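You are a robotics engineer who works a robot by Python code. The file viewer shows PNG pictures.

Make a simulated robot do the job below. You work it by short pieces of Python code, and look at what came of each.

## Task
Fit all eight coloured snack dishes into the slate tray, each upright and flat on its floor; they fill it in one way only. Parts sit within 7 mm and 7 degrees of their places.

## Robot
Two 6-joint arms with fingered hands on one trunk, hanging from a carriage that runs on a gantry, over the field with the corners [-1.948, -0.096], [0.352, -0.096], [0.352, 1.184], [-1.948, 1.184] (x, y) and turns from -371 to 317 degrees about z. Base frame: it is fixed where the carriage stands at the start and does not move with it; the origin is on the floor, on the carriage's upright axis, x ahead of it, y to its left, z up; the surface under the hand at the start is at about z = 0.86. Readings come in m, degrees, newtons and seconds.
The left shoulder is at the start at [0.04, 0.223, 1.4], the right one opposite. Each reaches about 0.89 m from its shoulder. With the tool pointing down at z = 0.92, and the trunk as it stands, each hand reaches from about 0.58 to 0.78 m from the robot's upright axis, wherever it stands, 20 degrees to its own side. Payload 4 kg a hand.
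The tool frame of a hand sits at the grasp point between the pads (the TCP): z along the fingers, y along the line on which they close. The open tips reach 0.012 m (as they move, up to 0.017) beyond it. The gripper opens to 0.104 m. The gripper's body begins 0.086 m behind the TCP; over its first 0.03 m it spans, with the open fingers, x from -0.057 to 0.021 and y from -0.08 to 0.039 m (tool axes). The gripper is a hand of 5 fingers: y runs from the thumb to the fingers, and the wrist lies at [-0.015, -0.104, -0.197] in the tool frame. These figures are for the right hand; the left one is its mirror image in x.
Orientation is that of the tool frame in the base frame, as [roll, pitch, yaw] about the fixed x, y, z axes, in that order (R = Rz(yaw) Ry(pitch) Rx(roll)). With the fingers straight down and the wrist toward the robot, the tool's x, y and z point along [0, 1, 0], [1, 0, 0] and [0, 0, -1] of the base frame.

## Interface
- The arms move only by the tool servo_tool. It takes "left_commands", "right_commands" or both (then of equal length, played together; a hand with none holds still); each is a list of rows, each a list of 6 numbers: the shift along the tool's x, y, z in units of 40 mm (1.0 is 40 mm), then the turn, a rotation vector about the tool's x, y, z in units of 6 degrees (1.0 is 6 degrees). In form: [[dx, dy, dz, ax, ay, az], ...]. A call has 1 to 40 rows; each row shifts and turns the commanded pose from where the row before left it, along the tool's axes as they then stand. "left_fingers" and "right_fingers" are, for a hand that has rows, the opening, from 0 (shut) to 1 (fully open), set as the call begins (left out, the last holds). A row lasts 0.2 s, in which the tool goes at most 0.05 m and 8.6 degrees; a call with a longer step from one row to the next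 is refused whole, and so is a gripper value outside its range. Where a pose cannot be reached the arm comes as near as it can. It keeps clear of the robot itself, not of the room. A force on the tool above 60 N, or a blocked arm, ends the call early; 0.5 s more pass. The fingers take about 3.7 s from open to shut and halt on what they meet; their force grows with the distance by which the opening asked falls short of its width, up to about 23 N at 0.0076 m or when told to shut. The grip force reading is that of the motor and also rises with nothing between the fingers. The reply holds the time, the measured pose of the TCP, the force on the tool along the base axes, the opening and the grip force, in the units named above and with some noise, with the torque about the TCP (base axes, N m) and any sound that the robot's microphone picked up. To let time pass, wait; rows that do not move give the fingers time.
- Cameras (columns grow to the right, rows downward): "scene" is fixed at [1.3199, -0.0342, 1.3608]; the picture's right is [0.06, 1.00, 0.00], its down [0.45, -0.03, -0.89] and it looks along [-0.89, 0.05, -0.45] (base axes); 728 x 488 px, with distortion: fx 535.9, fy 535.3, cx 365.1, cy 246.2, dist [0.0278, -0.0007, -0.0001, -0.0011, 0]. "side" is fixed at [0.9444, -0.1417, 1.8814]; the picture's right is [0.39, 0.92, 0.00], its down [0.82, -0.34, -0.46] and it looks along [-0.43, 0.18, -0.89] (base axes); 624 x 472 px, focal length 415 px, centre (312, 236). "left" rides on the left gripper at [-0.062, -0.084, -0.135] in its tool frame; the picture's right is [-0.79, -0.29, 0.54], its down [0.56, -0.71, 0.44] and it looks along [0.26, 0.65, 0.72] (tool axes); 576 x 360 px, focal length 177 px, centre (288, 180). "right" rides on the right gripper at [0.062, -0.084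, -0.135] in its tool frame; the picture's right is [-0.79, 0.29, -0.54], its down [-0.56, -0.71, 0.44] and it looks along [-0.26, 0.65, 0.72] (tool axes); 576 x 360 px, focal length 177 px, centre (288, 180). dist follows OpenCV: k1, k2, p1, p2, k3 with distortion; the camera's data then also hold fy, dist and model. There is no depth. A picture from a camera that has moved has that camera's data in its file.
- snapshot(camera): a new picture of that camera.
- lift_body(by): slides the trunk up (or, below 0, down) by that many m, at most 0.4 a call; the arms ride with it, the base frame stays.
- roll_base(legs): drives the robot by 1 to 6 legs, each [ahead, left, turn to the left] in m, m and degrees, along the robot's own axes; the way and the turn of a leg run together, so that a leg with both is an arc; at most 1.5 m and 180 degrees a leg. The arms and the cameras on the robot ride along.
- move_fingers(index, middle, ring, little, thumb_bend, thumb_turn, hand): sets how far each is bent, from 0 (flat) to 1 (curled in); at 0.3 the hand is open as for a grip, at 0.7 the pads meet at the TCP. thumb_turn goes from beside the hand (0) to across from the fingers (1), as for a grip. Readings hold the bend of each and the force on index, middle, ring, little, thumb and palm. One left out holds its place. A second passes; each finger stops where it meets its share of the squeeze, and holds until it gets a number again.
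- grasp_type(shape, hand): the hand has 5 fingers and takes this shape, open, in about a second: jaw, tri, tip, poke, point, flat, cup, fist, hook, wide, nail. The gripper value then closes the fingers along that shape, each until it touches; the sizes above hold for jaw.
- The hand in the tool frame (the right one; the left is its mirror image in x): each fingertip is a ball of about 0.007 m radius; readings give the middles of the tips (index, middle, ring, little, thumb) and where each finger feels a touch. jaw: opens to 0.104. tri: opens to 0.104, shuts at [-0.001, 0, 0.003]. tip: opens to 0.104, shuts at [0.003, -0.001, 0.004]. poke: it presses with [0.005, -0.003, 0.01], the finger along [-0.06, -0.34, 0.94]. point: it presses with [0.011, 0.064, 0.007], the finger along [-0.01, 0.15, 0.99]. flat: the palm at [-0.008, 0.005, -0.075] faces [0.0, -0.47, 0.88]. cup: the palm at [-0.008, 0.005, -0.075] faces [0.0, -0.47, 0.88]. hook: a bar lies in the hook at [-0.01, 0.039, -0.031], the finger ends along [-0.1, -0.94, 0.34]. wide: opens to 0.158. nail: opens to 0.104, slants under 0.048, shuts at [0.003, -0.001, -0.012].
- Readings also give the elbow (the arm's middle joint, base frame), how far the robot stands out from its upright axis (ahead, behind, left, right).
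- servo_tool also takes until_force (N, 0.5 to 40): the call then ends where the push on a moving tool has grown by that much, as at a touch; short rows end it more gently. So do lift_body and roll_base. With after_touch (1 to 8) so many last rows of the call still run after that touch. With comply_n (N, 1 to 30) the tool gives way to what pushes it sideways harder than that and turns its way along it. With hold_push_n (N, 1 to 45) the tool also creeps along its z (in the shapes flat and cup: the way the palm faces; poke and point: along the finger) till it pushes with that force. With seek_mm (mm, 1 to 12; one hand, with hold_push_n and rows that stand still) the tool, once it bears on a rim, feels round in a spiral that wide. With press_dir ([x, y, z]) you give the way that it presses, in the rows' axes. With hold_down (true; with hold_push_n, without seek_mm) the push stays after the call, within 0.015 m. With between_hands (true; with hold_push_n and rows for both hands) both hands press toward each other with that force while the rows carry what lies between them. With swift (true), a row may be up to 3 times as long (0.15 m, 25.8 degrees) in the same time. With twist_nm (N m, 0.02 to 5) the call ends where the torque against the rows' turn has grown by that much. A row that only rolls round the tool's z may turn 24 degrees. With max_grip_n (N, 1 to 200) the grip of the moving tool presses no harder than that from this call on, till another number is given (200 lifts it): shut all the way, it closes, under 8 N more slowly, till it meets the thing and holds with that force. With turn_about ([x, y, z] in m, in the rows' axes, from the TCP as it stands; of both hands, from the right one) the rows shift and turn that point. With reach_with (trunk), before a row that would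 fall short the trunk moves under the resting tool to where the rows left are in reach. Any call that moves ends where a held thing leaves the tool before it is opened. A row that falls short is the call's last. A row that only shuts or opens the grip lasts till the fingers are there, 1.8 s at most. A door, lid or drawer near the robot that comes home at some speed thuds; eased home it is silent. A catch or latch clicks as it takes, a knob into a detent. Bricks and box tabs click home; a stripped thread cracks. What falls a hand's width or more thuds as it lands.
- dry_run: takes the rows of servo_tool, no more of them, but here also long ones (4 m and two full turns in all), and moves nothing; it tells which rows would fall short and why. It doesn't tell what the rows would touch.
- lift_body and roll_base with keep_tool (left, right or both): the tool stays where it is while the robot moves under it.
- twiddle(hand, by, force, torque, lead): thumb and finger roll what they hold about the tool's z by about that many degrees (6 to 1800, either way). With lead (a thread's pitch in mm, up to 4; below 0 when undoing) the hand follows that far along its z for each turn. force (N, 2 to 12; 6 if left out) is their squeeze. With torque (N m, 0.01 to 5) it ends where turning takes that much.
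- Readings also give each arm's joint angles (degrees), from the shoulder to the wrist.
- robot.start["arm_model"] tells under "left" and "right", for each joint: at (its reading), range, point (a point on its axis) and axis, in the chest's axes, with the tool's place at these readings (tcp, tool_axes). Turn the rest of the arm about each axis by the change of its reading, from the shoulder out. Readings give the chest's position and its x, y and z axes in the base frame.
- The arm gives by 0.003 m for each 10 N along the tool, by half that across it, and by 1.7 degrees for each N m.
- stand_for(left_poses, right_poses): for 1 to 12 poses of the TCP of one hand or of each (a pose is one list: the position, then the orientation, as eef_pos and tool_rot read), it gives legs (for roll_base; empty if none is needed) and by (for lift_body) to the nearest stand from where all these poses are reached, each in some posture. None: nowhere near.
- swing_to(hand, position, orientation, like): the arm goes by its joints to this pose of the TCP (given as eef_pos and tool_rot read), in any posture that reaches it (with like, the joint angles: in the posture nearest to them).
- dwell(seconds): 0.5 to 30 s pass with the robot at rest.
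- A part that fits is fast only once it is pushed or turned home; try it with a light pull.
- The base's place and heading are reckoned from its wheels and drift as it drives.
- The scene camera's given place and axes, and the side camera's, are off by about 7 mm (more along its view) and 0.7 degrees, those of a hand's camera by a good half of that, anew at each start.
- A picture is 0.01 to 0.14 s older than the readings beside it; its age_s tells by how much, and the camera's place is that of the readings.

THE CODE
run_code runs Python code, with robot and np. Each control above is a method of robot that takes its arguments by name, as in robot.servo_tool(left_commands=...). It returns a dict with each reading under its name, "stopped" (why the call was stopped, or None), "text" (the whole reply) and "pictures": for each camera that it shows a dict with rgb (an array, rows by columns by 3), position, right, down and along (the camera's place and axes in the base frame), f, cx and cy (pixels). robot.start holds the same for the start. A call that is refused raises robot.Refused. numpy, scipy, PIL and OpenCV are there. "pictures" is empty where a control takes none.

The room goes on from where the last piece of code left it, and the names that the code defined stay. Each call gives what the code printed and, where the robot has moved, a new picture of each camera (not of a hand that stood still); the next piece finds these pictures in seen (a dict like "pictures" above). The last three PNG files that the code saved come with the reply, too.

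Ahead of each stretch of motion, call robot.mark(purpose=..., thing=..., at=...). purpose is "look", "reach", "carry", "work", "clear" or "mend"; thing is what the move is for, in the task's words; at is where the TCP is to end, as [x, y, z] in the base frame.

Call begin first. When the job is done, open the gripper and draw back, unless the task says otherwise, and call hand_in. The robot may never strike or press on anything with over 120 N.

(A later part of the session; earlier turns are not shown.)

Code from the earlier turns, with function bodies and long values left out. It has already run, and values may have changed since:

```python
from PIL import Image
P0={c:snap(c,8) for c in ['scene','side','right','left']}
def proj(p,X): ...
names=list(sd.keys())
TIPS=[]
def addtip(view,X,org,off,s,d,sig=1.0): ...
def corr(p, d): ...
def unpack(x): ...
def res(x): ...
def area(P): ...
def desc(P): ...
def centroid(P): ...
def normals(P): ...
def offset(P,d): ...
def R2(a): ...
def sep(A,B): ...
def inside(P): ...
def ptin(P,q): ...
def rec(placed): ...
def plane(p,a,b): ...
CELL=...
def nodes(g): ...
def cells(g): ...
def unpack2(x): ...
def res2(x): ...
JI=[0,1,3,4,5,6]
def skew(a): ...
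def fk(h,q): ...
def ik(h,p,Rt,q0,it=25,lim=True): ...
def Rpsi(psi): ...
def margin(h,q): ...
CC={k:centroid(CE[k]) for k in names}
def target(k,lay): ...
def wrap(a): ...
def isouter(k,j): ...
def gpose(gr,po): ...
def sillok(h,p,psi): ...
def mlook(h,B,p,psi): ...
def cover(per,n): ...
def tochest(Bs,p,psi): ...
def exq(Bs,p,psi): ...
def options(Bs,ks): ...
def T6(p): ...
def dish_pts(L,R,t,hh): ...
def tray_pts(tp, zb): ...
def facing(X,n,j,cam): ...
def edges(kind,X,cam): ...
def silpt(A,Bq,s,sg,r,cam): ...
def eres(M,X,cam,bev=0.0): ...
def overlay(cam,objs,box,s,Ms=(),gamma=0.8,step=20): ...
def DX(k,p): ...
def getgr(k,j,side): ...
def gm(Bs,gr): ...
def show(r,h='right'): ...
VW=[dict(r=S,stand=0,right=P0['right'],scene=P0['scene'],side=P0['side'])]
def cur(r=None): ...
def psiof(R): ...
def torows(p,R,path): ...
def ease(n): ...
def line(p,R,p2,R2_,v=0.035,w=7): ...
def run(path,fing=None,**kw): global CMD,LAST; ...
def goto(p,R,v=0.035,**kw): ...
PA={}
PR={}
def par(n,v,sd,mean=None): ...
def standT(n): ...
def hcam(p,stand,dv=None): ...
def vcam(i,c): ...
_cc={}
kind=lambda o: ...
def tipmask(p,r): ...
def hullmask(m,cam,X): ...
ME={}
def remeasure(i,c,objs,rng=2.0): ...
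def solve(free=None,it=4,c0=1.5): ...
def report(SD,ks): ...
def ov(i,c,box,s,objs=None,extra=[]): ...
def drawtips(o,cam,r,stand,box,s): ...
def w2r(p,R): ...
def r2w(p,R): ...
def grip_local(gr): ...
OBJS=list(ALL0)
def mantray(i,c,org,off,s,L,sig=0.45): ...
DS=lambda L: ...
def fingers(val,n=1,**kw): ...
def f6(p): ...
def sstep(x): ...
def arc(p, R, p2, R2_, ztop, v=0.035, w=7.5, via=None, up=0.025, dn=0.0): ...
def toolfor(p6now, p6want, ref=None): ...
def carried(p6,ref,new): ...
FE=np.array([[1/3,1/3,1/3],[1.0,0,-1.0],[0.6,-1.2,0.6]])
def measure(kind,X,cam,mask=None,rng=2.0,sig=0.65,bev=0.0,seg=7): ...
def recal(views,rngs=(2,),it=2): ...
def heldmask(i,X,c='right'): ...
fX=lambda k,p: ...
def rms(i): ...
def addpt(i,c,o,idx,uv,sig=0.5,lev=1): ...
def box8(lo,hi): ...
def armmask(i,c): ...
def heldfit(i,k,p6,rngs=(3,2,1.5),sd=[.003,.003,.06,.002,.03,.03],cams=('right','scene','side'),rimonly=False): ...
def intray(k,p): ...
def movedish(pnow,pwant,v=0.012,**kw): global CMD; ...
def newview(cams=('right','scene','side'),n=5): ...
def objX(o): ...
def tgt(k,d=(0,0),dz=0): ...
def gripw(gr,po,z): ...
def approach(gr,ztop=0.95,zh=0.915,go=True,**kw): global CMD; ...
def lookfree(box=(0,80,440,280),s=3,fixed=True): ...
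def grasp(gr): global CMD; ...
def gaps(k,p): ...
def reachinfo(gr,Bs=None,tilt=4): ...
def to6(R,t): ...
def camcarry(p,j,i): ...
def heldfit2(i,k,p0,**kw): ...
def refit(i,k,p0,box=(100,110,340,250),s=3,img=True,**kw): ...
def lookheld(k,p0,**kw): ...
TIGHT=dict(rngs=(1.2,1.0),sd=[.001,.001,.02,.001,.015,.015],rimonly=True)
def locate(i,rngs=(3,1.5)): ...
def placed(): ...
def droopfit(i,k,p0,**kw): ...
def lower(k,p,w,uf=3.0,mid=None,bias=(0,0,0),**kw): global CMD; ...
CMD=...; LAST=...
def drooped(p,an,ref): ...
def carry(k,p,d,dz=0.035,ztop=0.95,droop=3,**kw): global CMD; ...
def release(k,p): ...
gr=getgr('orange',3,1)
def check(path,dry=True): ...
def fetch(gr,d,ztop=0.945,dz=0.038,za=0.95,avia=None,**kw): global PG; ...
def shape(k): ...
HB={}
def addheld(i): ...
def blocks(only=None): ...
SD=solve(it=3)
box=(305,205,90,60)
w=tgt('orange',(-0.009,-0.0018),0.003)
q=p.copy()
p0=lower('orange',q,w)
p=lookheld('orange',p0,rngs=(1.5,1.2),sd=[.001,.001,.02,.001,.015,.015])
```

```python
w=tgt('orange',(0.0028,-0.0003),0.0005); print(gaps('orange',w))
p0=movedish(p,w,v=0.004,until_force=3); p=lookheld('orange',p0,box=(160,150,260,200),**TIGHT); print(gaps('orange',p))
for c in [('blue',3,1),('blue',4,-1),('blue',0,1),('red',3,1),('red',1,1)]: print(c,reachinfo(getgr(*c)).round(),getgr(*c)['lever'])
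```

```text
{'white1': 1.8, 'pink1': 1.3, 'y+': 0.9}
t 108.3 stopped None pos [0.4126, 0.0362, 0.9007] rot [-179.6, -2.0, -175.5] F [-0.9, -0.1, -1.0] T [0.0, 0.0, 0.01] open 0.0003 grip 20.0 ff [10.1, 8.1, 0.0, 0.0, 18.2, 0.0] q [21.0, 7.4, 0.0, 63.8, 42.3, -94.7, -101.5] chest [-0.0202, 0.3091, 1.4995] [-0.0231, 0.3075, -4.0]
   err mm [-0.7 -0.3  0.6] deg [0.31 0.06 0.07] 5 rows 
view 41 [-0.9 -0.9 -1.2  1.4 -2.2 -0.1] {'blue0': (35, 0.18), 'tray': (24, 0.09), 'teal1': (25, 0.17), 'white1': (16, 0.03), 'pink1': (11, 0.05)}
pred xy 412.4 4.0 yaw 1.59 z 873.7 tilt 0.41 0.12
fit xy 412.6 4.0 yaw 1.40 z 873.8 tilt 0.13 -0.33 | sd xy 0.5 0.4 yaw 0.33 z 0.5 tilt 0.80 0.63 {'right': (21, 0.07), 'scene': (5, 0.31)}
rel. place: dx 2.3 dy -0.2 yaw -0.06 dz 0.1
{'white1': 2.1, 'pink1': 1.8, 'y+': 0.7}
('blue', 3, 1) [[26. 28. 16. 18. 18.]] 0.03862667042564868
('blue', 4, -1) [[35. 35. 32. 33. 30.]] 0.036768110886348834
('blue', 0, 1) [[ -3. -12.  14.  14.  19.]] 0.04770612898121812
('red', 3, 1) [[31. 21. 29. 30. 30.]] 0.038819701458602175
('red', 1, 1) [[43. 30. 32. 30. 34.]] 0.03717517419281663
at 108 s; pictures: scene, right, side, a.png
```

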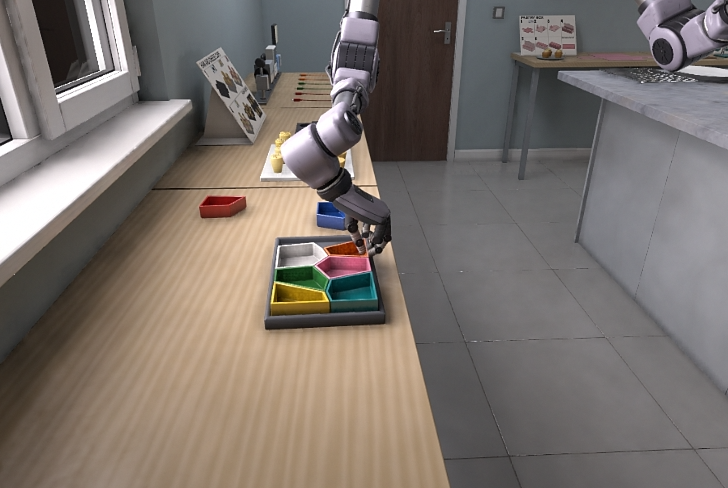

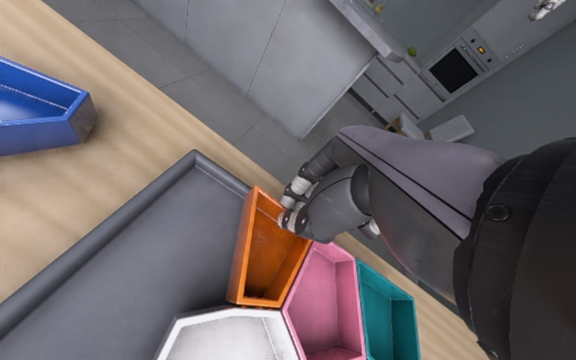

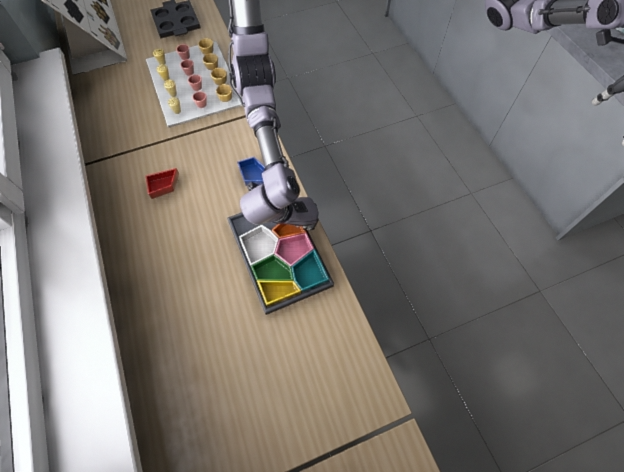

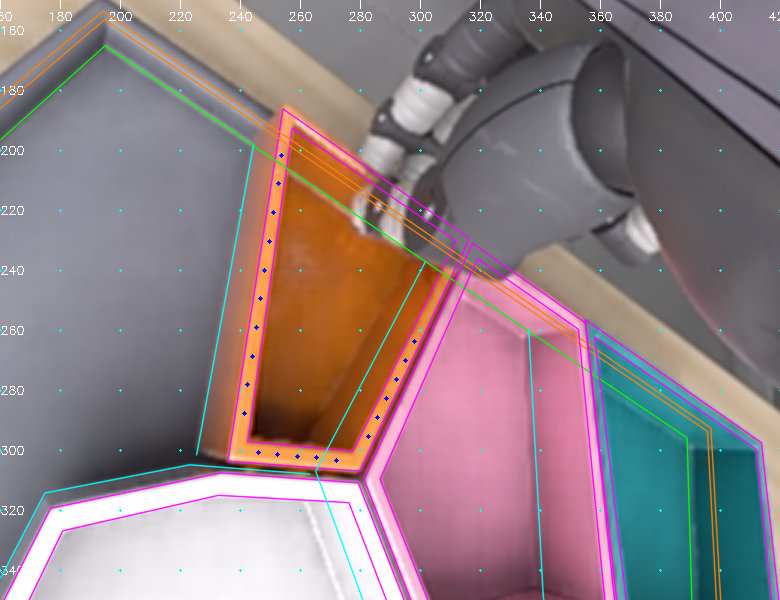

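```python
q=p.copy(); q[3]+=0.0006; release('orange',q)
gr=getgr('blue',3,1); p=fetch(gr,(-0.002,0.001),ztop=0.948,dz=0.038,za=0.948,droop=3.5)
```

```text
t 109.8 stopped None pos [0.413, 0.035, 0.8996] rot [-179.5, -2.2, -175.3] F [0.0, -1.0, -0.4] T [0.01, 0.01, -0.01] open 0.0167 grip 0.0 ff [0.0, 0.0, 0.1, 0.0, 0.0, 0.1] q [21.0, 7.3, 0.0, 63.5, 42.2, -94.5, -101.7] chest [-0.0202, 0.309, 1.4995] [-0.0231, 0.3075, -4.0]
   err mm [-0.3 -1.5  0.2] deg [0.19 0.25 0.27] 1 rows 
view 42 [ 0.4 -0.3 -0.9  1.5 -2.2 -0.4] {'blue0': (34, 0.16), 'tray': (24, 0.09), 'teal1': (25, 0.17), 'white1': (16, 0.06), 'pink1': (11, 0.07)}
pred xy 412.7 3.9 yaw 1.43 z 873.0 tilt 0.07 -0.37
fit xy 411.7 3.7 yaw 1.30 z 875.0 tilt 0.34 -1.28 | sd xy 0.3 0.3 yaw 0.30 z 0.4 tilt 0.63 0.56 {'right': (22, 0.09), 'scene': (4, 0.57)}
rel. place: dx 1.4 dy -0.4 yaw -0.15 dz 1.3
{'white1': 2.2, 'pink1': 2.7, 'y+': 0.9}
19 rows; least margin 17 least y of elbow, wrist, camera [-0.0281 -0.0871 -0.0522]
t 114.1 stopped None pos [0.2235, -0.0373, 0.9159] rot [179.8, -0.2, 70.0] F [-1.1, -0.1, -0.1] T [-0.04, 0.03, 0.04] open 0.0209 grip 0.1 ff [0.0, 0.1, 0.0, 0.1, 0.0, 0.1] q [-35.9, 6.9, 0.0, 110.9, -11.1, -40.3, 28.0] chest [-0.0202, 0.3091, 1.4995] [-0.0231, 0.3075, -4.0]
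   err mm [1.1 2.  0.9] deg [ 0.12 -0.26 -0.38] 19 rows 
view 43 [-0.3 -0.2 -0.5 -0.3 -0.4 -0.4] {'blue0': (44, 0.17), 'red0': (25, 0.36), 'tray': (7, 0.27), 'yellow1': (11, 0.24), 'teal1': (12, 0.15), 'green1': (12, 0.33), 'white1': (13, 0.07), 'pink1': (15, 0.82), 'orange1': (16, 0.29)}
st2 [-0.2  0.  -1. ] +- [0.6 0.4 1.4]
v43 [-0.3 -0.1 -0.3 -0.1 -0.1 -0.3] +- [0.3 0.4 0.3 0.9 1.1 0.8]
{'blue0': (44, 0.16), 'red0': (25, 0.31), 'tray': (7, 0.31), 'yellow1': (11, 0.24), 'teal1': (12, 0.11), 'green1': (12, 0.26), 'white1': (12, 0.09), 'pink1': (13, 0.7), 'orange1': (16, 0.16)}
yellow1 rel. place: dx 0.1 dy -0.4 yaw -0.62
teal1 rel. place: dx 0.9 dy -0.2 yaw -0.03
green1 rel. place: dx 1.0 dy -0.4 yaw 0.08
white1 rel. place: dx 2.4 dy -1.0 yaw 0.25
pink1 rel. place: dx 2.5 dy -1.1 yaw -0.30
orange1 rel. place: dx 1.3 dy -0.5 yaw -0.09
local corr [ 0.1 -0.4 -0.1]
t 115.3 stopped None pos [0.2217, -0.0398, 0.886] rot [179.7, 0.3, 70.7] F [0.5, -0.2, -0.4] T [0.0, -0.03, -0.02] open 0.0209 grip 0.1 ff [0.0, 0.0, 0.0, 0.0, 0.0, 0.1] q [-34.3, 6.5, 0.0, 104.2, -12.5, -35.2, 28.5] chest [-0.0202, 0.3091, 1.4995] [-0.0231, 0.3075, -4.0]
   err mm [-0.9 -0.1 -1.6] deg [-0.38 -0.18  0.35] 4 rows 
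t 117.4 stopped None pos [0.2217, -0.0411, 0.8853] rot [179.8, 0.2, 70.5] F [0.2, -0.5, 0.8] T [-0.04, 0.0, 0.01] open 0.0001 grip 20.1 ff [10.2, 8.7, 0.1, 0.0, 19.0, 0.0] q [-34.2, 6.5, 0.0, 104.1, -12.6, -35.1, 28.6] chest [-0.0202, 0.3091, 1.4995] [-0.0231, 0.3075, -4.0]
   err mm [-0.9 -1.4 -2.3] deg [-0.26 -0.12  0.15] 1 rows 
[[0.0059, 0.0034, 0.0041], [-0.0104, 0.0023, 0.0027], None, None, [-0.0009, -0.001, 0.0026]]
view 44 [ 0.  -1.3  0.8  0.7  0.1  0.5] {'red0': (13, 1.34), 'tray': (8, 0.46), 'yellow1': (12, 0.29), 'teal1': (12, 0.13), 'green1': (14, 0.23), 'white1': (15, 0.11), 'pink1': (16, 0.74), 'orange1': (17, 0.14)}
pred xy 188.7 -25.4 yaw 88.72 z 863.7 tilt 0.00 0.00
fit xy 188.6 -24.8 yaw 87.77 z 864.5 tilt 0.46 0.34 | sd xy 0.2 0.2 yaw 0.22 z 0.2 tilt 0.30 0.49 {'right': (34, 0.15), 'scene': (6, 0.29), 'side': (2, 0.54)}
rel. place: dx -163.3 dy -8.7 yaw 86.30 dz -9.3
16 rows; least margin 16 least y of elbow, wrist, camera [ 0.0525 -0.0194  0.0122]
t 121.0 stopped None pos [0.3354, -0.0433, 0.9323] rot [-177.0, 0.8, -15.9] F [0.4, -0.6, -1.6] T [-0.01, -0.01, 0.01] open 0.0001 grip 20.2 ff [10.5, 8.9, 0.0, 0.1, 19.5, 0.0] q [1.3, -6.3, 0.0, 83.9, -39.3, -93.5, 102.4] chest [-0.0203, 0.309, 1.4995] [-0.0231, 0.3075, -4.0]
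   err mm [-0.6  1.6 -0.6] deg [ 0.25  0.22 -0.09] 16 rows 
view 45 [-1.2 -0.9  0.4 -0.9  1.6 -1.6] {'tray': (10, 0.1), 'yellow1': (20, 0.24), 'green1': (27, 0.29), 'white1': (23, 0.15), 'pink1': (37, 0.27), 'orange1': (29, 0.25)}
view 45 [-1.2 -0.8  0.4 -0.8  1.6 -1.5] {'tray': (10, 0.1), 'yellow1': (20, 0.25), 'green1': (26, 0.27), 'white1': (24, 0.16), 'pink1': (37, 0.26), 'orange1': (29, 0.23)}
pred xy 346.5 -10.9 yaw 2.23 z 908.0 tilt -3.23 0.28
fit xy 346.5 -10.9 yaw 2.25 z 908.0 tilt -3.33 0.29 | sd xy 0.2 0.2 yaw 0.26 z 0.3 tilt 0.65 0.28 {'right': (30, 0.16), 'scene': (10, 0.15), 'side': (2, 0.23)}
rel. place: dx -5.1 dy 1.1 yaw 0.78 dz 34.3
at 121 s; pictures: scene, right, side, b.png, a.png
```

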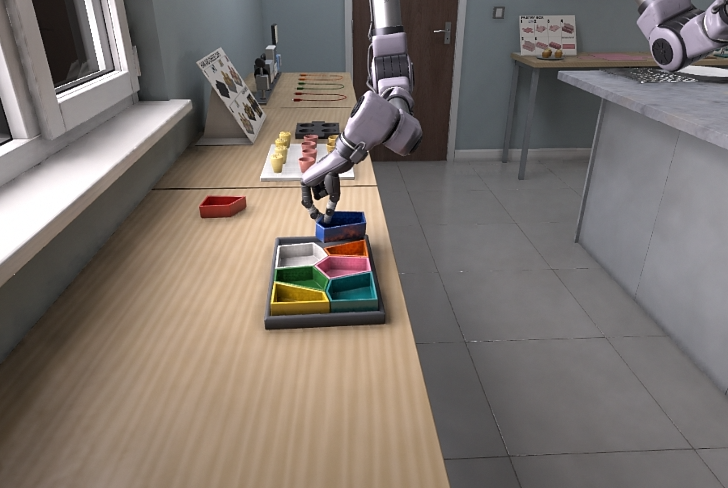

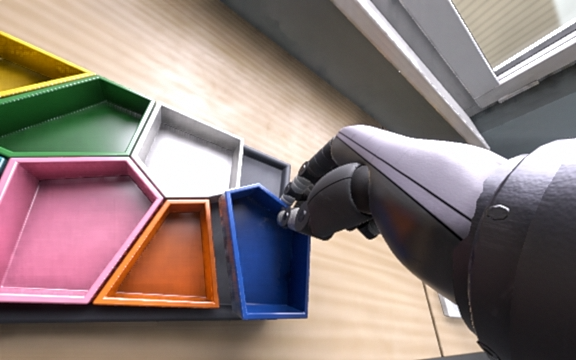

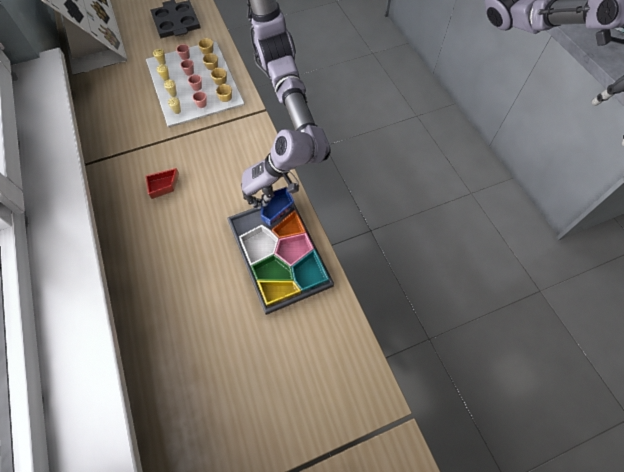

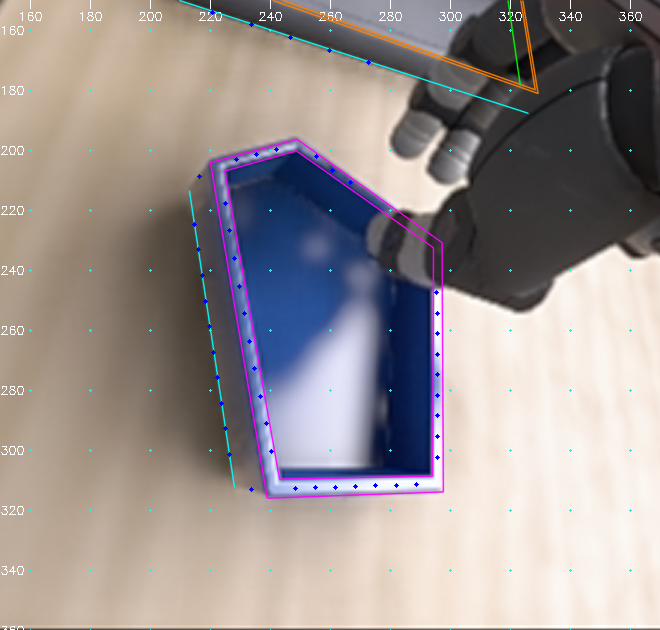

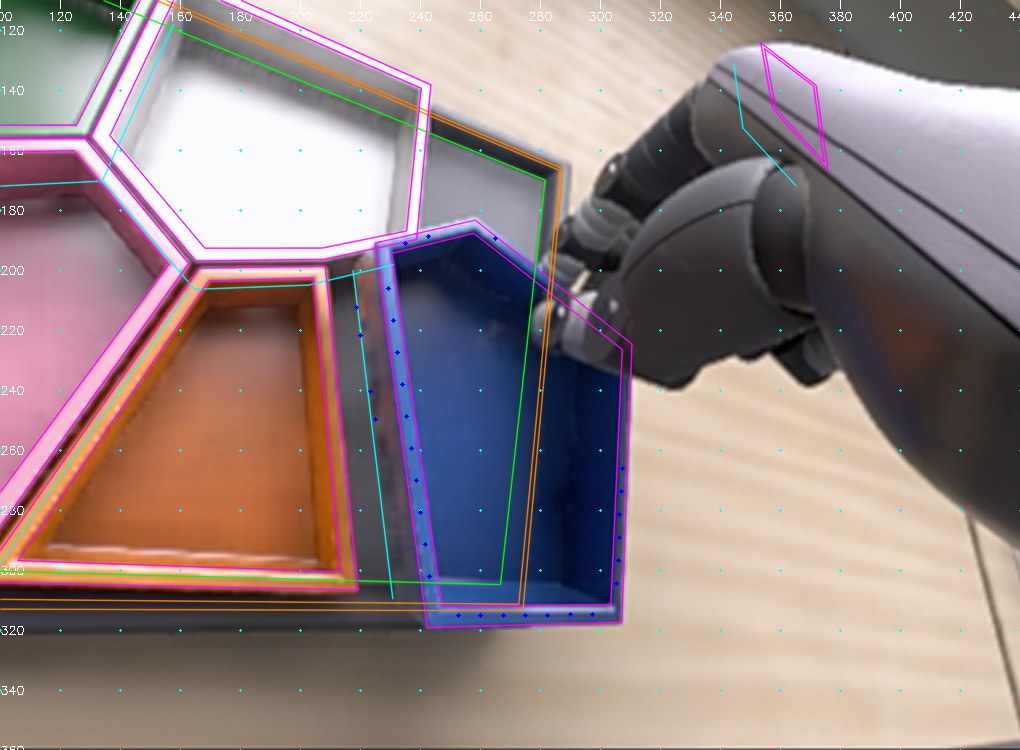

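```python
ME.pop((44,'right','red0'),None); addheld(45); solve(it=2); remeasure(45,'right',OBJS,1.3); SD=solve(it=2); report(SD,['tray','dblue']); print(rms(45)); placed()
p=refit(45,'blue',PA['h45'],rngs=(1.5,1.2),img=False)
w=tgt('blue',(-0.0025,0.0005),0.015); print(gaps('blue',w))
p0=lower('blue',p,w); p=lookheld('blue',p0,**TIGHT); print(gaps('blue',p))
```

```text
tray [454.5 -45.6  25.8 279.4 169.5  11.2  18.5   7.8   4.9] +- [0.5 0.4 1.3 0.3 0.2 0.1 0.4 0.2 0.7]
dblue [-0.  -0.2  0.1 -0.3 -0.1  0.1  0.2  0.2 -0.2  0.3] +- [0.5 0.4 0.5 0.4 0.5 0.5 0.5 0.5 0.4 0.5]
{'tray': (10, 0.07), 'yellow1': (20, 0.14), 'green1': (24, 0.23), 'white1': (25, 0.15), 'pink1': (37, 0.13), 'orange1': (26, 0.06)}
yellow1 rel. place: dx 0.2 dy -0.4 yaw -0.61
teal1 rel. place: dx 0.9 dy -0.1 yaw 0.01
green1 rel. place: dx 1.0 dy -0.5 yaw 0.08
white1 rel. place: dx 2.4 dy -1.1 yaw 0.22
pink1 rel. place: dx 2.4 dy -1.1 yaw -0.21
orange1 rel. place: dx 1.5 dy -0.5 yaw -0.49
pred xy 346.5 -11.0 yaw 2.18 z 908.1 tilt -3.54 0.52
fit xy 346.5 -10.9 yaw 2.25 z 908.0 tilt -3.59 0.44 | sd xy 0.2 0.2 yaw 0.23 z 0.3 tilt 0.63 0.26 {'right': (29, 0.11), 'scene': (10, 0.14), 'side': (2, 0.21)}
rel. place: dx -5.0 dy 1.1 yaw 0.77 dz 34.3
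{'white1': 5.4, 'orange1': 4.5, 'x-': -2.3, 'y+': 0.4}
7 rows; least margin 19 least y of elbow, wrist, camera [0.1063 0.0356 0.0013]
t 122.9 stopped None pos [0.3371, -0.0439, 0.9128] rot [-173.6, 1.1, -16.1] F [0.7, -0.2, -1.0] T [-0.06, 0.02, -0.01] open 0.0001 grip 20.2 ff [10.5, 8.6, 0.1, 0.0, 19.2, 0.0] q [1.7, -4.5, 0.0, 81.4, -33.9, -91.4, 103.8] chest [-0.0202, 0.3091, 1.4995] [-0.0231, 0.3075, -4.0]
   err mm [-0.2  1.2  2. ] deg [-0.24 -0.21  0.51] 7 rows 
view 46 [ 0.7  0.3  0.   0.4  2.2 -1.3] {'tray': (10, 0.1), 'yellow1': (20, 0.14), 'green1': (27, 0.4), 'white1': (37, 0.16), 'pink1': (36, 0.16), 'orange1': (20, 0.15)}
pred xy 349.0 -10.5 yaw 1.82 z 889.4 tilt -0.15 -0.09
fit xy 348.9 -10.4 yaw 1.84 z 889.2 tilt -0.19 0.09 | sd xy 0.3 0.2 yaw 0.27 z 0.3 tilt 0.66 0.31 {'right': (23, 0.08), 'scene': (8, 0.15)}
rel. place: dx -2.6 dy 1.6 yaw 0.37 dz 15.4
{'white1': 6.4, 'orange1': 3.8, 'x-': -2.5, 'y+': -0.7}
at 123 s; pictures: scene, right, side, a.png
```

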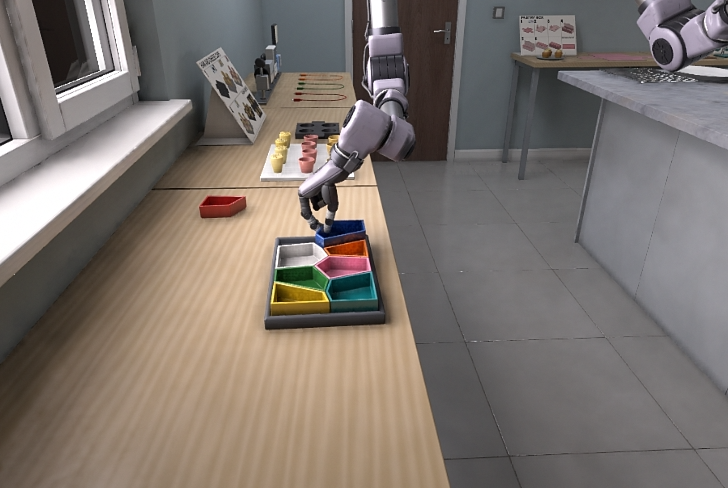

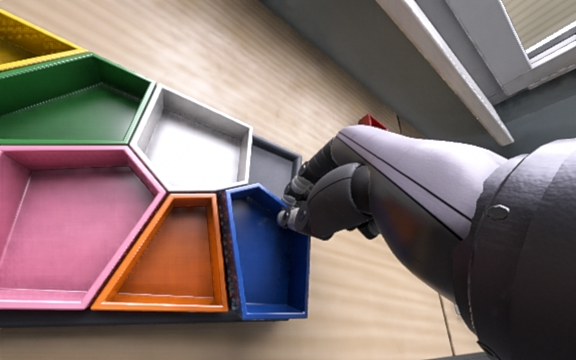

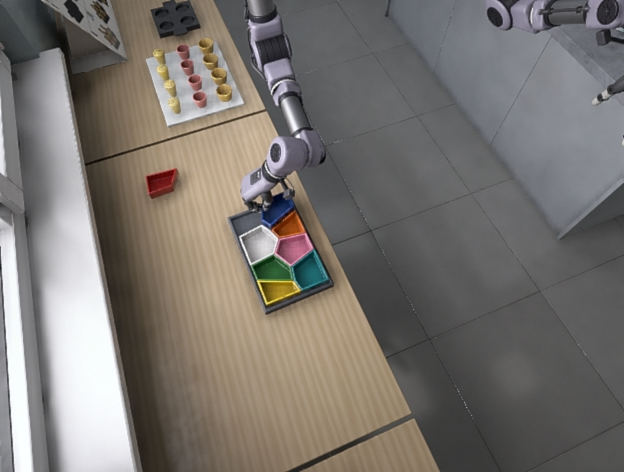

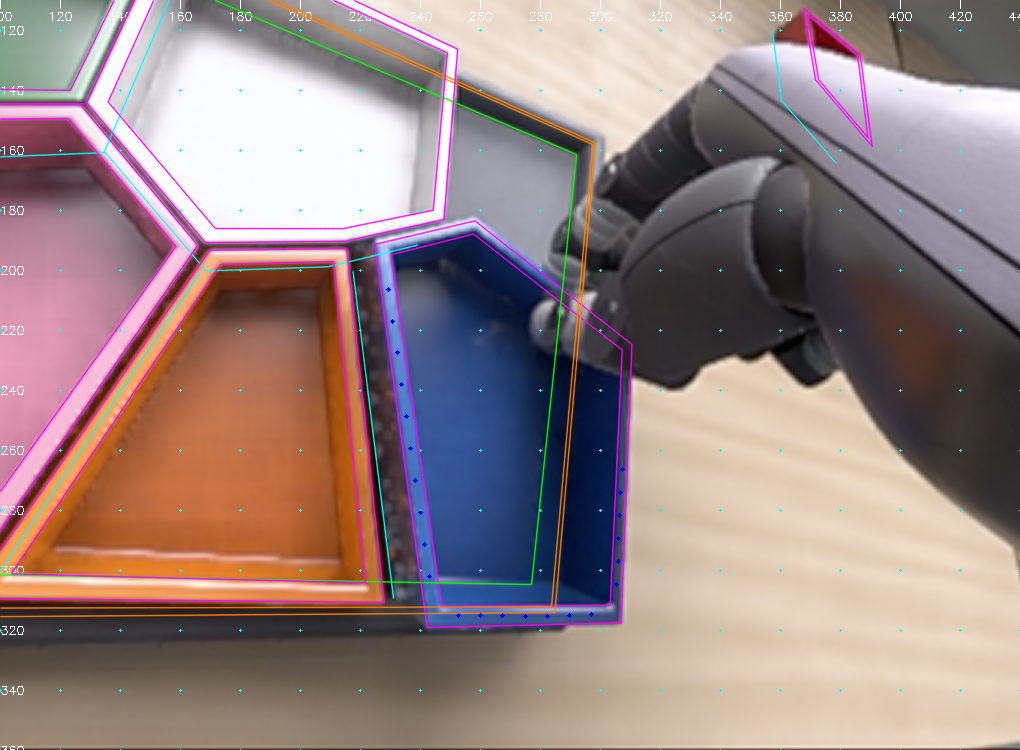

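```python
w=tgt('blue',(0.0018,-0.0014),0.002); print(gaps('blue',w))
p0=lower('blue',p,w); p=lookheld('blue',p0,box=(140,130,240,210),**TIGHT); print(gaps('blue',p),LAST['right_touch'])
```

```text
{'white1': 1.5, 'orange1': 1.1, 'x-': 2.0, 'y+': 2.3}
5 rows; least margin 19 least y of elbow, wrist, camera [0.1041 0.0341 0.    ]
t 124.2 stopped None pos [0.3421, -0.0478, 0.8973] rot [-173.5, 1.2, -16.8] F [0.3, 1.3, -0.5] T [-0.03, 0.04, 0.03] open 0.0001 grip 20.1 ff [9.6, 8.8, 0.0, 0.0, 18.8, 0.1] q [3.1, -3.9, 0.0, 77.2, -33.3, -89.3, 105.8] chest [-0.0203, 0.3091, 1.4995] [-0.0231, 0.3075, -4.0]
   err mm [ 0.7 -1.  -1.9] deg [-0.07  0.16 -0.33] 5 rows 
view 47 [ 0.7 -0.5  0.9  1.8  1.4  0.8] {'red0': (4, 0.17), 'tray': (12, 0.18), 'yellow1': (18, 0.2), 'green1': (32, 0.49), 'white1': (39, 0.26), 'pink1': (37, 0.18), 'orange1': (17, 0.13)}
pred xy 353.9 -13.5 yaw 1.42 z 874.2 tilt -0.24 0.06
fit xy 353.3 -13.2 yaw 1.40 z 872.9 tilt -0.53 0.77 | sd xy 0.3 0.2 yaw 0.26 z 0.3 tilt 0.67 0.31 {'right': (23, 0.06), 'scene': (7, 0.14), 'side': (2, 0.34)}
rel. place: dx 1.7 dy -1.4 yaw -0.07 dz -0.8
{'white1': 1.6, 'orange1': 0.9, 'x-': 1.9, 'y+': 2.2} [[0.0059, 0.0031, 0.0043], [-0.0103, 0.0025, 0.0048], None, None, [-0.0002, -0.0027, 0.0015]]
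at 124 s; pictures: scene, right, side, a.png
```

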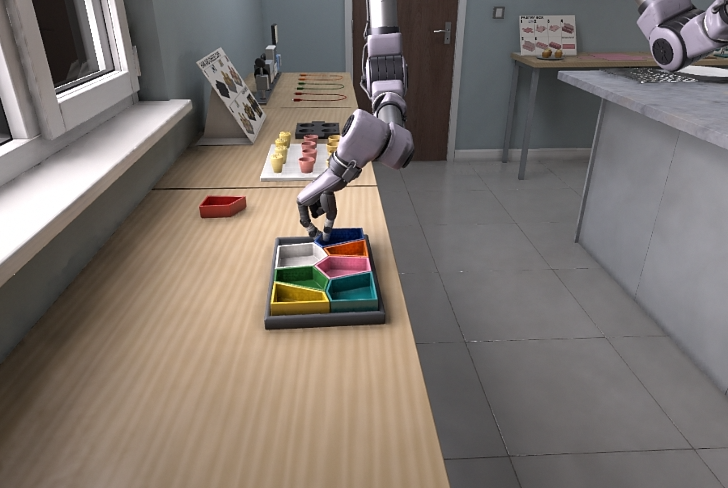

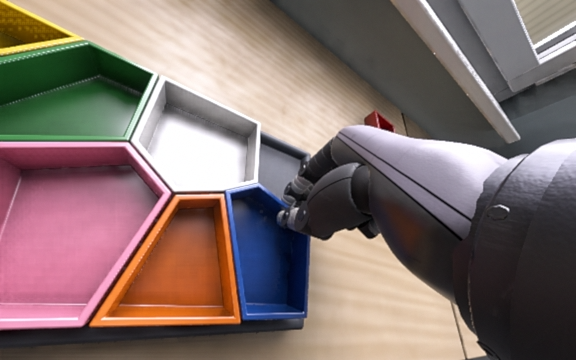

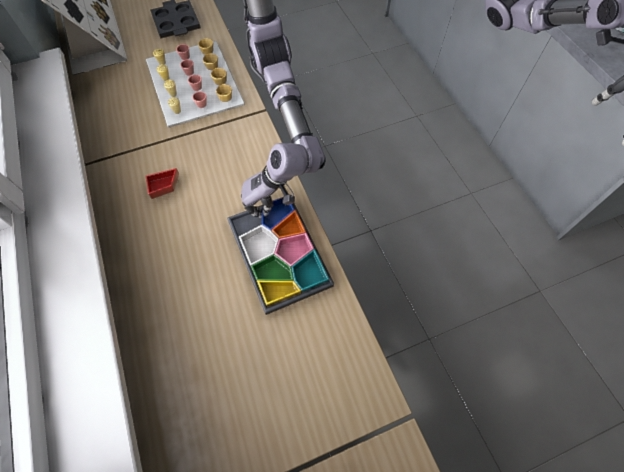

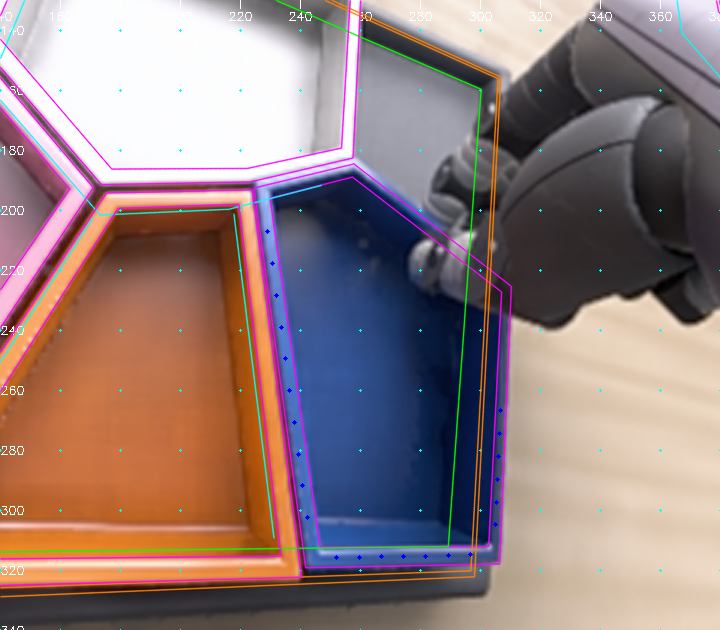

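```python
w=tgt('blue',(0.0013,0.0010),0.0); w[3]=p[3]+0.0005; w[4:]=p[4:]; print(gaps('blue',w))
p0=movedish(p,w,v=0.002,until_force=3); p=lookheld('blue',p0,img=False,**TIGHT); print(gaps('blue',p))
```

```text
{'white1': 3.8, 'orange1': 0.3, 'x-': 1.5, 'y+': -0.1}
t 125.0 stopped None pos [0.3411, -0.0463, 0.8988] rot [-173.6, 1.1, -16.8] F [0.0, -0.4, -0.5] T [-0.03, 0.04, 0.02] open 0.0001 grip 20.1 ff [10.5, 8.6, 0.1, 0.0, 18.8, 0.0] q [3.0, -4.1, 0.0, 77.4, -33.6, -89.4, 105.8] chest [-0.0203, 0.309, 1.4995] [-0.0231, 0.3075, -4.0]
   err mm [-0.6 -0.9  1. ] deg [-0.13 -0.07 -0.07] 2 rows 
view 48 [-0.3 -0.3  0.2  1.5  0.8 -1. ] {'red0': (4, 0.23), 'tray': (12, 0.11), 'yellow1': (18, 0.2), 'green1': (28, 0.31), 'white1': (40, 0.24), 'pink1': (37, 0.19), 'orange1': (21, 0.11)}
pred xy 353.2 -12.1 yaw 1.35 z 873.7 tilt -0.60 0.70
fit xy 353.4 -12.4 yaw 0.86 z 873.1 tilt -0.78 0.79 | sd xy 0.3 0.2 yaw 0.23 z 0.3 tilt 0.63 0.29 {'right': (23, 0.04), 'scene': (7, 0.12), 'side': (3, 0.34)}
rel. place: dx 1.8 dy -0.5 yaw -0.62 dz -0.6
{'white1': 2.0, 'orange1': 0.6, 'x-': 1.8, 'y+': 1.0}
at 125 s; pictures: scene, side
```

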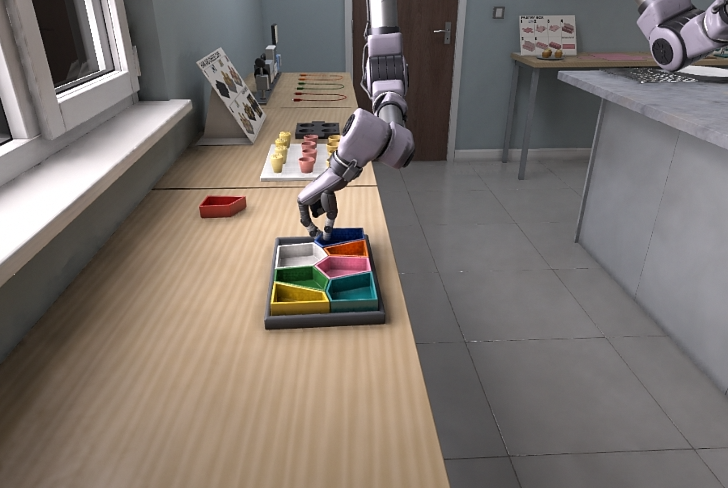

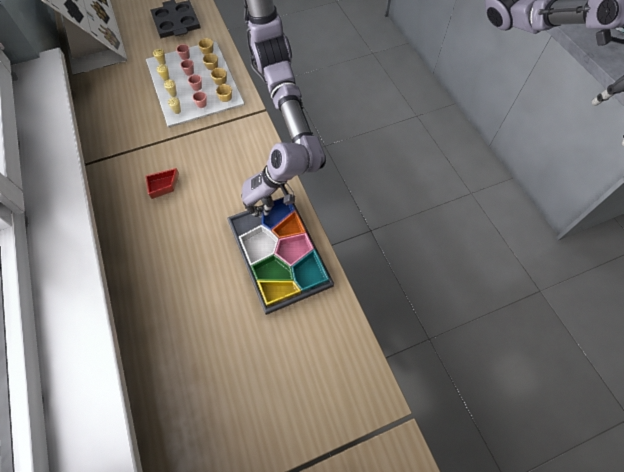

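```python
release('blue',p); print(gaps('red',tgt('red',(0.0012,0.0008))))
gr=getgr('red',3,1); p=fetch(gr,(-0.002,-0.003),ztop=0.948,dz=0.038,za=0.948,droop=3.5)
```

```text
t 126.5 stopped None pos [0.3411, -0.0462, 0.8987] rot [-173.5, 1.1, -16.8] F [-0.3, 0.0, 0.4] T [-0.01, -0.02, -0.04] open 0.0151 grip 0.0 ff [0.0, 0.0, 0.0, 0.1, 0.1, 0.1] q [3.0, -4.1, 0.0, 77.5, -33.4, -89.4, 105.8] chest [-0.0202, 0.309, 1.4995] [-0.0231, 0.3075, -4.0]
   err mm [-0.6 -0.8  0.9] deg [-0.03 -0.1  -0.07] 1 rows 
view 49 [-0.2 -0.3  0.1  1.8  0.8 -1.5] {'red0': (4, 0.18), 'tray': (12, 0.12), 'yellow1': (18, 0.14), 'green1': (28, 0.26), 'white1': (36, 0.18), 'pink1': (37, 0.28), 'orange1': (18, 0.16)}
pred xy 353.3 -12.2 yaw 0.86 z 873.2 tilt -0.69 0.75
fit xy 353.8 -12.5 yaw 0.97 z 872.2 tilt -0.54 0.07 | sd xy 0.3 0.2 yaw 0.21 z 0.3 tilt 0.61 0.30 {'right': (23, 0.06), 'scene': (8, 0.07), 'side': (3, 0.42)}
rel. place: dx 2.2 dy -0.7 yaw -0.51 dz -1.5
{'white1': 1.8, 'orange1': 0.8, 'x-': 2.2, 'y+': 1.2}
{'white1': 2.3, 'blue1': 0.5, 'x-': 1.7, 'y-': 1.7}
14 rows; least margin 19 least y of elbow, wrist, camera [-0.1437 -0.2215 -0.2427]
t 129.7 stopped None pos [0.118, -0.3263, 0.9156] rot [-179.8, 0.2, -0.8] F [-0.7, -0.7, 0.4] T [-0.01, -0.02, 0.01] open 0.0184 grip 0.1 ff [0.0, 0.0, 0.1, 0.0, 0.0, 0.0] q [-39.6, 43.8, 0.0, 91.8, -1.4, -59.4, 113.9] chest [-0.0203, 0.309, 1.4995] [-0.0231, 0.3075, -4.0]
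   err mm [ 1.  -0.2  0.6] deg [ 0.2   0.2  -0.23] 14 rows 
view 50 [-0.4  0.5  0.5 -0.4 -0.5  0.4] {'red0': (32, 0.11)}
st2 [-0.1 -0.2 -1.2] +- [0.5 0.4 1.3]
v50 [-0.2  0.4  0.4 -0.3 -0.3  0.2] +- [0.4 0.5 0.5 1.8 1.8 1.9]
{'red0': (32, 0.09)}
yellow1 rel. place: dx 0.3 dy -0.5 yaw -0.64
teal1 rel. place: dx 1.0 dy -0.2 yaw 0.05
green1 rel. place: dx 0.9 dy -0.5 yaw 0.18
white1 rel. place: dx 2.1 dy -1.1 yaw 0.11
pink1 rel. place: dx 2.3 dy -1.2 yaw -0.29
orange1 rel. place: dx 1.5 dy -0.6 yaw -0.63
blue1 rel. place: dx 2.8 dy -1.1 yaw -0.75
local corr [ 0.1 -0.1  0.6]
t 130.8 stopped None pos [0.1165, -0.3258, 0.8876] rot [-179.8, -0.1, -0.6] F [0.7, 0.3, 0.2] T [0.0, 0.0, 0.03] open 0.0184 grip 0.2 ff [0.0, 0.0, 0.1, 0.0, 0.0, 0.1] q [-35.1, 38.8, 0.0, 84.8, -4.9, -55.4, 111.0] chest [-0.0203, 0.309, 1.4995] [-0.0231, 0.3075, -4.0]
   err mm [-0.3  0.6 -0.7] deg [ 0.2  -0.1   0.01] 4 rows 
t 132.5 stopped None pos [0.1167, -0.3258, 0.8877] rot [-179.9, -0.1, -0.6] F [-0.7, -0.1, 0.2] T [-0.07, 0.0, 0.01] open 0.0001 grip 19.6 ff [10.1, 8.9, 0.0, 0.0, 19.1, 0.0] q [-35.1, 38.8, 0.0, 84.8, -5.0, -55.4, 111.2] chest [-0.0202, 0.3091, 1.4995] [-0.0231, 0.3075, -4.0]
   err mm [-0.1  0.6 -0.6] deg [ 0.1  -0.1   0.01] 1 rows 
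[[0.0063, 0.003, 0.0045], [-0.0099, 0.0015, 0.0035], None, None, [-0.0012, -0.0018, 0.0024]]
view 51 [-0.2  0.3  0.3 -0.2 -0.2  0.1] {}
pred xy 118.3 -289.4 yaw -4.72 z 863.7 tilt 0.00 0.00
fit xy 119.5 -289.1 yaw -4.93 z 864.1 tilt -0.33 0.41 | sd xy 0.3 0.2 yaw 0.19 z 0.3 tilt 0.34 0.45 {'right': (29, 0.06), 'scene': (10, 0.2), 'side': (9, 0.61)}
rel. place: dx -231.9 dy -189.6 yaw -6.40 dz -9.7
14 rows; least margin 25 least y of elbow, wrist, camera [-0.1553 -0.2215 -0.2427]
t 135.9 stopped None pos [0.3442, -0.1333, 0.933] rot [-176.0, -0.4, 6.0] F [-0.7, -0.1, -1.6] T [-0.02, -0.02, 0.03] open 0.0002 grip 20.3 ff [10.7, 8.0, 0.0, 0.0, 18.9, 0.0] q [-2.6, 7.8, 0.0, 88.3, -25.1, -80.1, 84.0] chest [-0.0203, 0.309, 1.4995] [-0.0231, 0.3075, -4.0]
   err mm [-1.2  0.1 -2.1] deg [0.05 0.12 0.2 ] 14 rows 
view 52 [ 0.6  0.5 -0.3 -1.2  1.5 -2.3] {'yellow1': (23, 0.17), 'green1': (36, 0.22), 'white1': (48, 0.1), 'pink1': (27, 0.05), 'orange1': (26, 0.07), 'blue1': (19, 0.13)}
view 52 [ 0.6  0.5 -0.3 -1.3  1.5 -2.1] {'yellow1': (23, 0.16), 'green1': (36, 0.21), 'white1': (48, 0.11), 'pink1': (27, 0.06), 'orange1': (26, 0.07), 'blue1': (17, 0.12)}
pred xy 343.0 -97.5 yaw 2.22 z 909.3 tilt -3.09 0.69
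fit xy 343.0 -97.5 yaw 2.23 z 909.3 tilt -3.12 0.66 | sd xy 0.2 0.3 yaw 0.24 z 0.2 tilt 0.60 0.41 {'right': (28, 0.08), 'scene': (12, 0.11), 'side': (8, 0.1)}
rel. place: dx -3.6 dy -3.8 yaw 0.75 dz 35.5
at 136 s; pictures: scene, right, side, b.png, a.png
```

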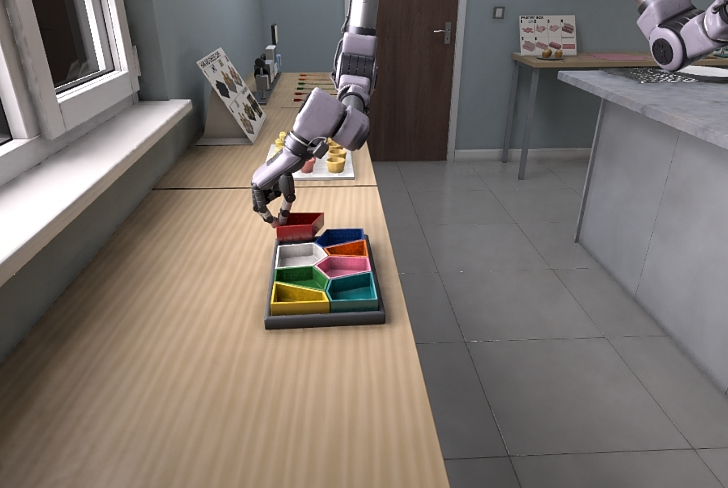

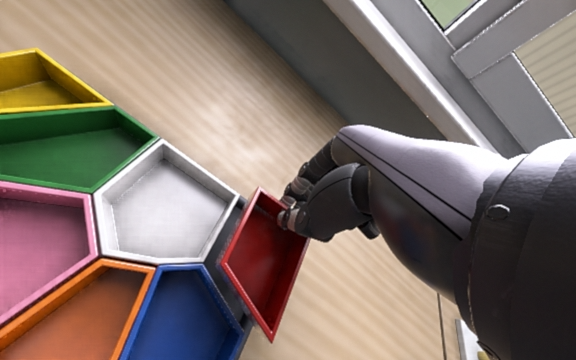

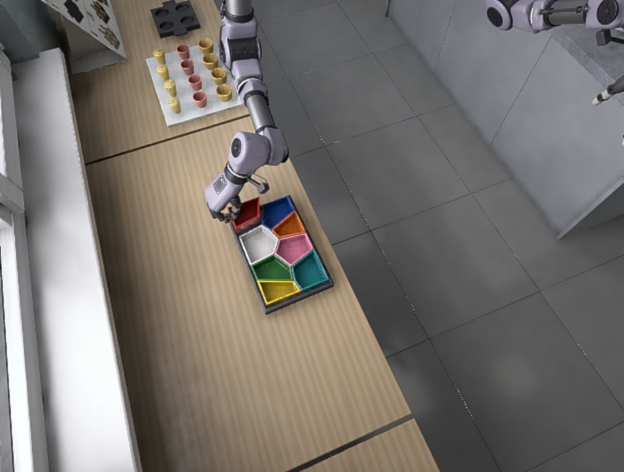

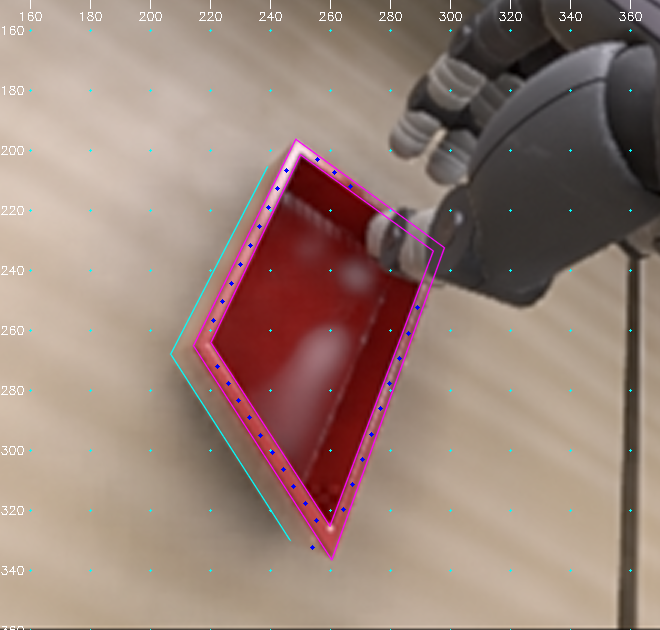

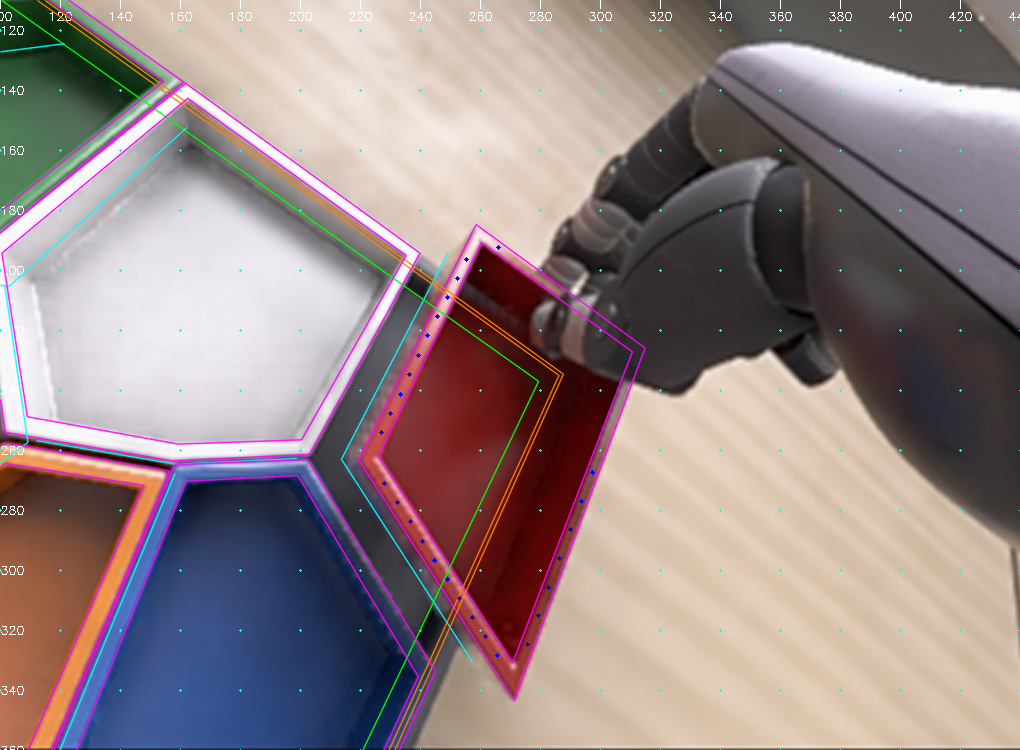

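```python
addheld(52); solve(it=2); remeasure(52,'right',OBJS,1.3); SD=solve(it=2); report(SD,['tray','dred']); placed()
p=refit(52,'red',PA['h52'],rngs=(1.5,1.2),img=False)
w=tgt('red',(-0.002,-0.003),0.016); print(gaps('red',w))
p0=lower('red',p,w); p=lookheld('red',p0,box=(140,150,240,210),**TIGHT); print(gaps('red',p))
for d in [(0.001,0.0003),(0.0012,0.0008),(0.0015,0.001)]: print(d,gaps('red',tgt('red',d)))
```

```text
tray [454.5 -45.6  25.8 279.6 169.5  11.2  18.4   7.7   4.8] +- [0.5 0.4 1.3 0.3 0.2 0.1 0.4 0.2 0.7]
dred [ 0.1  0.1  0.1 -0.2 -0.  -0.  -0.2  0.1] +- [0.5 0.5 0.5 0.5 0.5 0.5 0.5 0.5]
yellow1 rel. place: dx 0.3 dy -0.5 yaw -0.64
teal1 rel. place: dx 1.0 dy -0.2 yaw 0.05
green1 rel. place: dx 0.9 dy -0.5 yaw 0.18
white1 rel. place: dx 2.2 dy -1.1 yaw 0.11
pink1 rel. place: dx 2.4 dy -1.2 yaw -0.31
orange1 rel. place: dx 1.5 dy -0.5 yaw -0.65
blue1 rel. place: dx 3.0 dy -1.2 yaw -0.82
pred xy 343.0 -97.2 yaw 2.10 z 909.2 tilt -2.68 0.61
fit xy 343.1 -97.3 yaw 2.12 z 909.2 tilt -2.82 0.57 | sd xy 0.2 0.3 yaw 0.24 z 0.2 tilt 0.59 0.41 {'right': (28, 0.09), 'scene': (12, 0.11), 'side': (8, 0.12)}
rel. place: dx -3.5 dy -3.6 yaw 0.64 dz 35.4
{'white1': 5.6, 'blue1': 4.6, 'x-': -1.3, 'y-': -2.2}
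7 rows; least margin 32 least y of elbow, wrist, camera [ 0.0276 -0.0554 -0.0611]
t 137.7 stopped None pos [0.3448, -0.1336, 0.9121] rot [-173.5, -1.4, 5.4] F [-0.2, 0.2, -1.5] T [-0.06, -0.01, -0.01] open 0.0002 grip 20.1 ff [10.7, 8.1, 0.1, 0.1, 18.9, 0.1] q [-2.2, 8.6, 0.0, 84.9, -21.9, -77.2, 85.4] chest [-0.0202, 0.3091, 1.4995] [-0.0231, 0.3075, -4.0]
   err mm [-0.3  0.2  0.3] deg [-0.23 -0.17  0.07] 7 rows 
view 53 [-0.3 -0.8  0.3  0.3  1.9  1.1] {'yellow1': (21, 0.11), 'green1': (36, 0.18), 'white1': (41, 0.08), 'pink1': (27, 0.03), 'orange1': (25, 0.05), 'blue1': (11, 0.05)}
pred xy 343.9 -96.2 yaw 1.62 z 890.3 tilt -0.20 0.21
fit xy 343.5 -96.3 yaw 1.71 z 889.9 tilt -0.51 0.68 | sd xy 0.2 0.3 yaw 0.22 z 0.3 tilt 0.59 0.43 {'right': (28, 0.11), 'scene': (6, 0.13), 'side': (3, 0.16)}
rel. place: dx -3.0 dy -2.6 yaw 0.24 dz 16.2
{'white1': 6.3, 'blue1': 4.2, 'x-': -2.6, 'y-': -1.9}
(0.001, 0.0003) {'white1': 2.2, 'blue1': 0.4, 'x-': 1.7, 'y-': 1.1}
(0.0012, 0.0008) {'white1': 1.9, 'blue1': -0.2, 'x-': 1.9, 'y-': 1.6}
(0.0015, 0.001) {'white1': 1.6, 'blue1': -0.5, 'x-': 2.2, 'y-': 1.8}
at 138 s; pictures: scene, right, side, a.png
```

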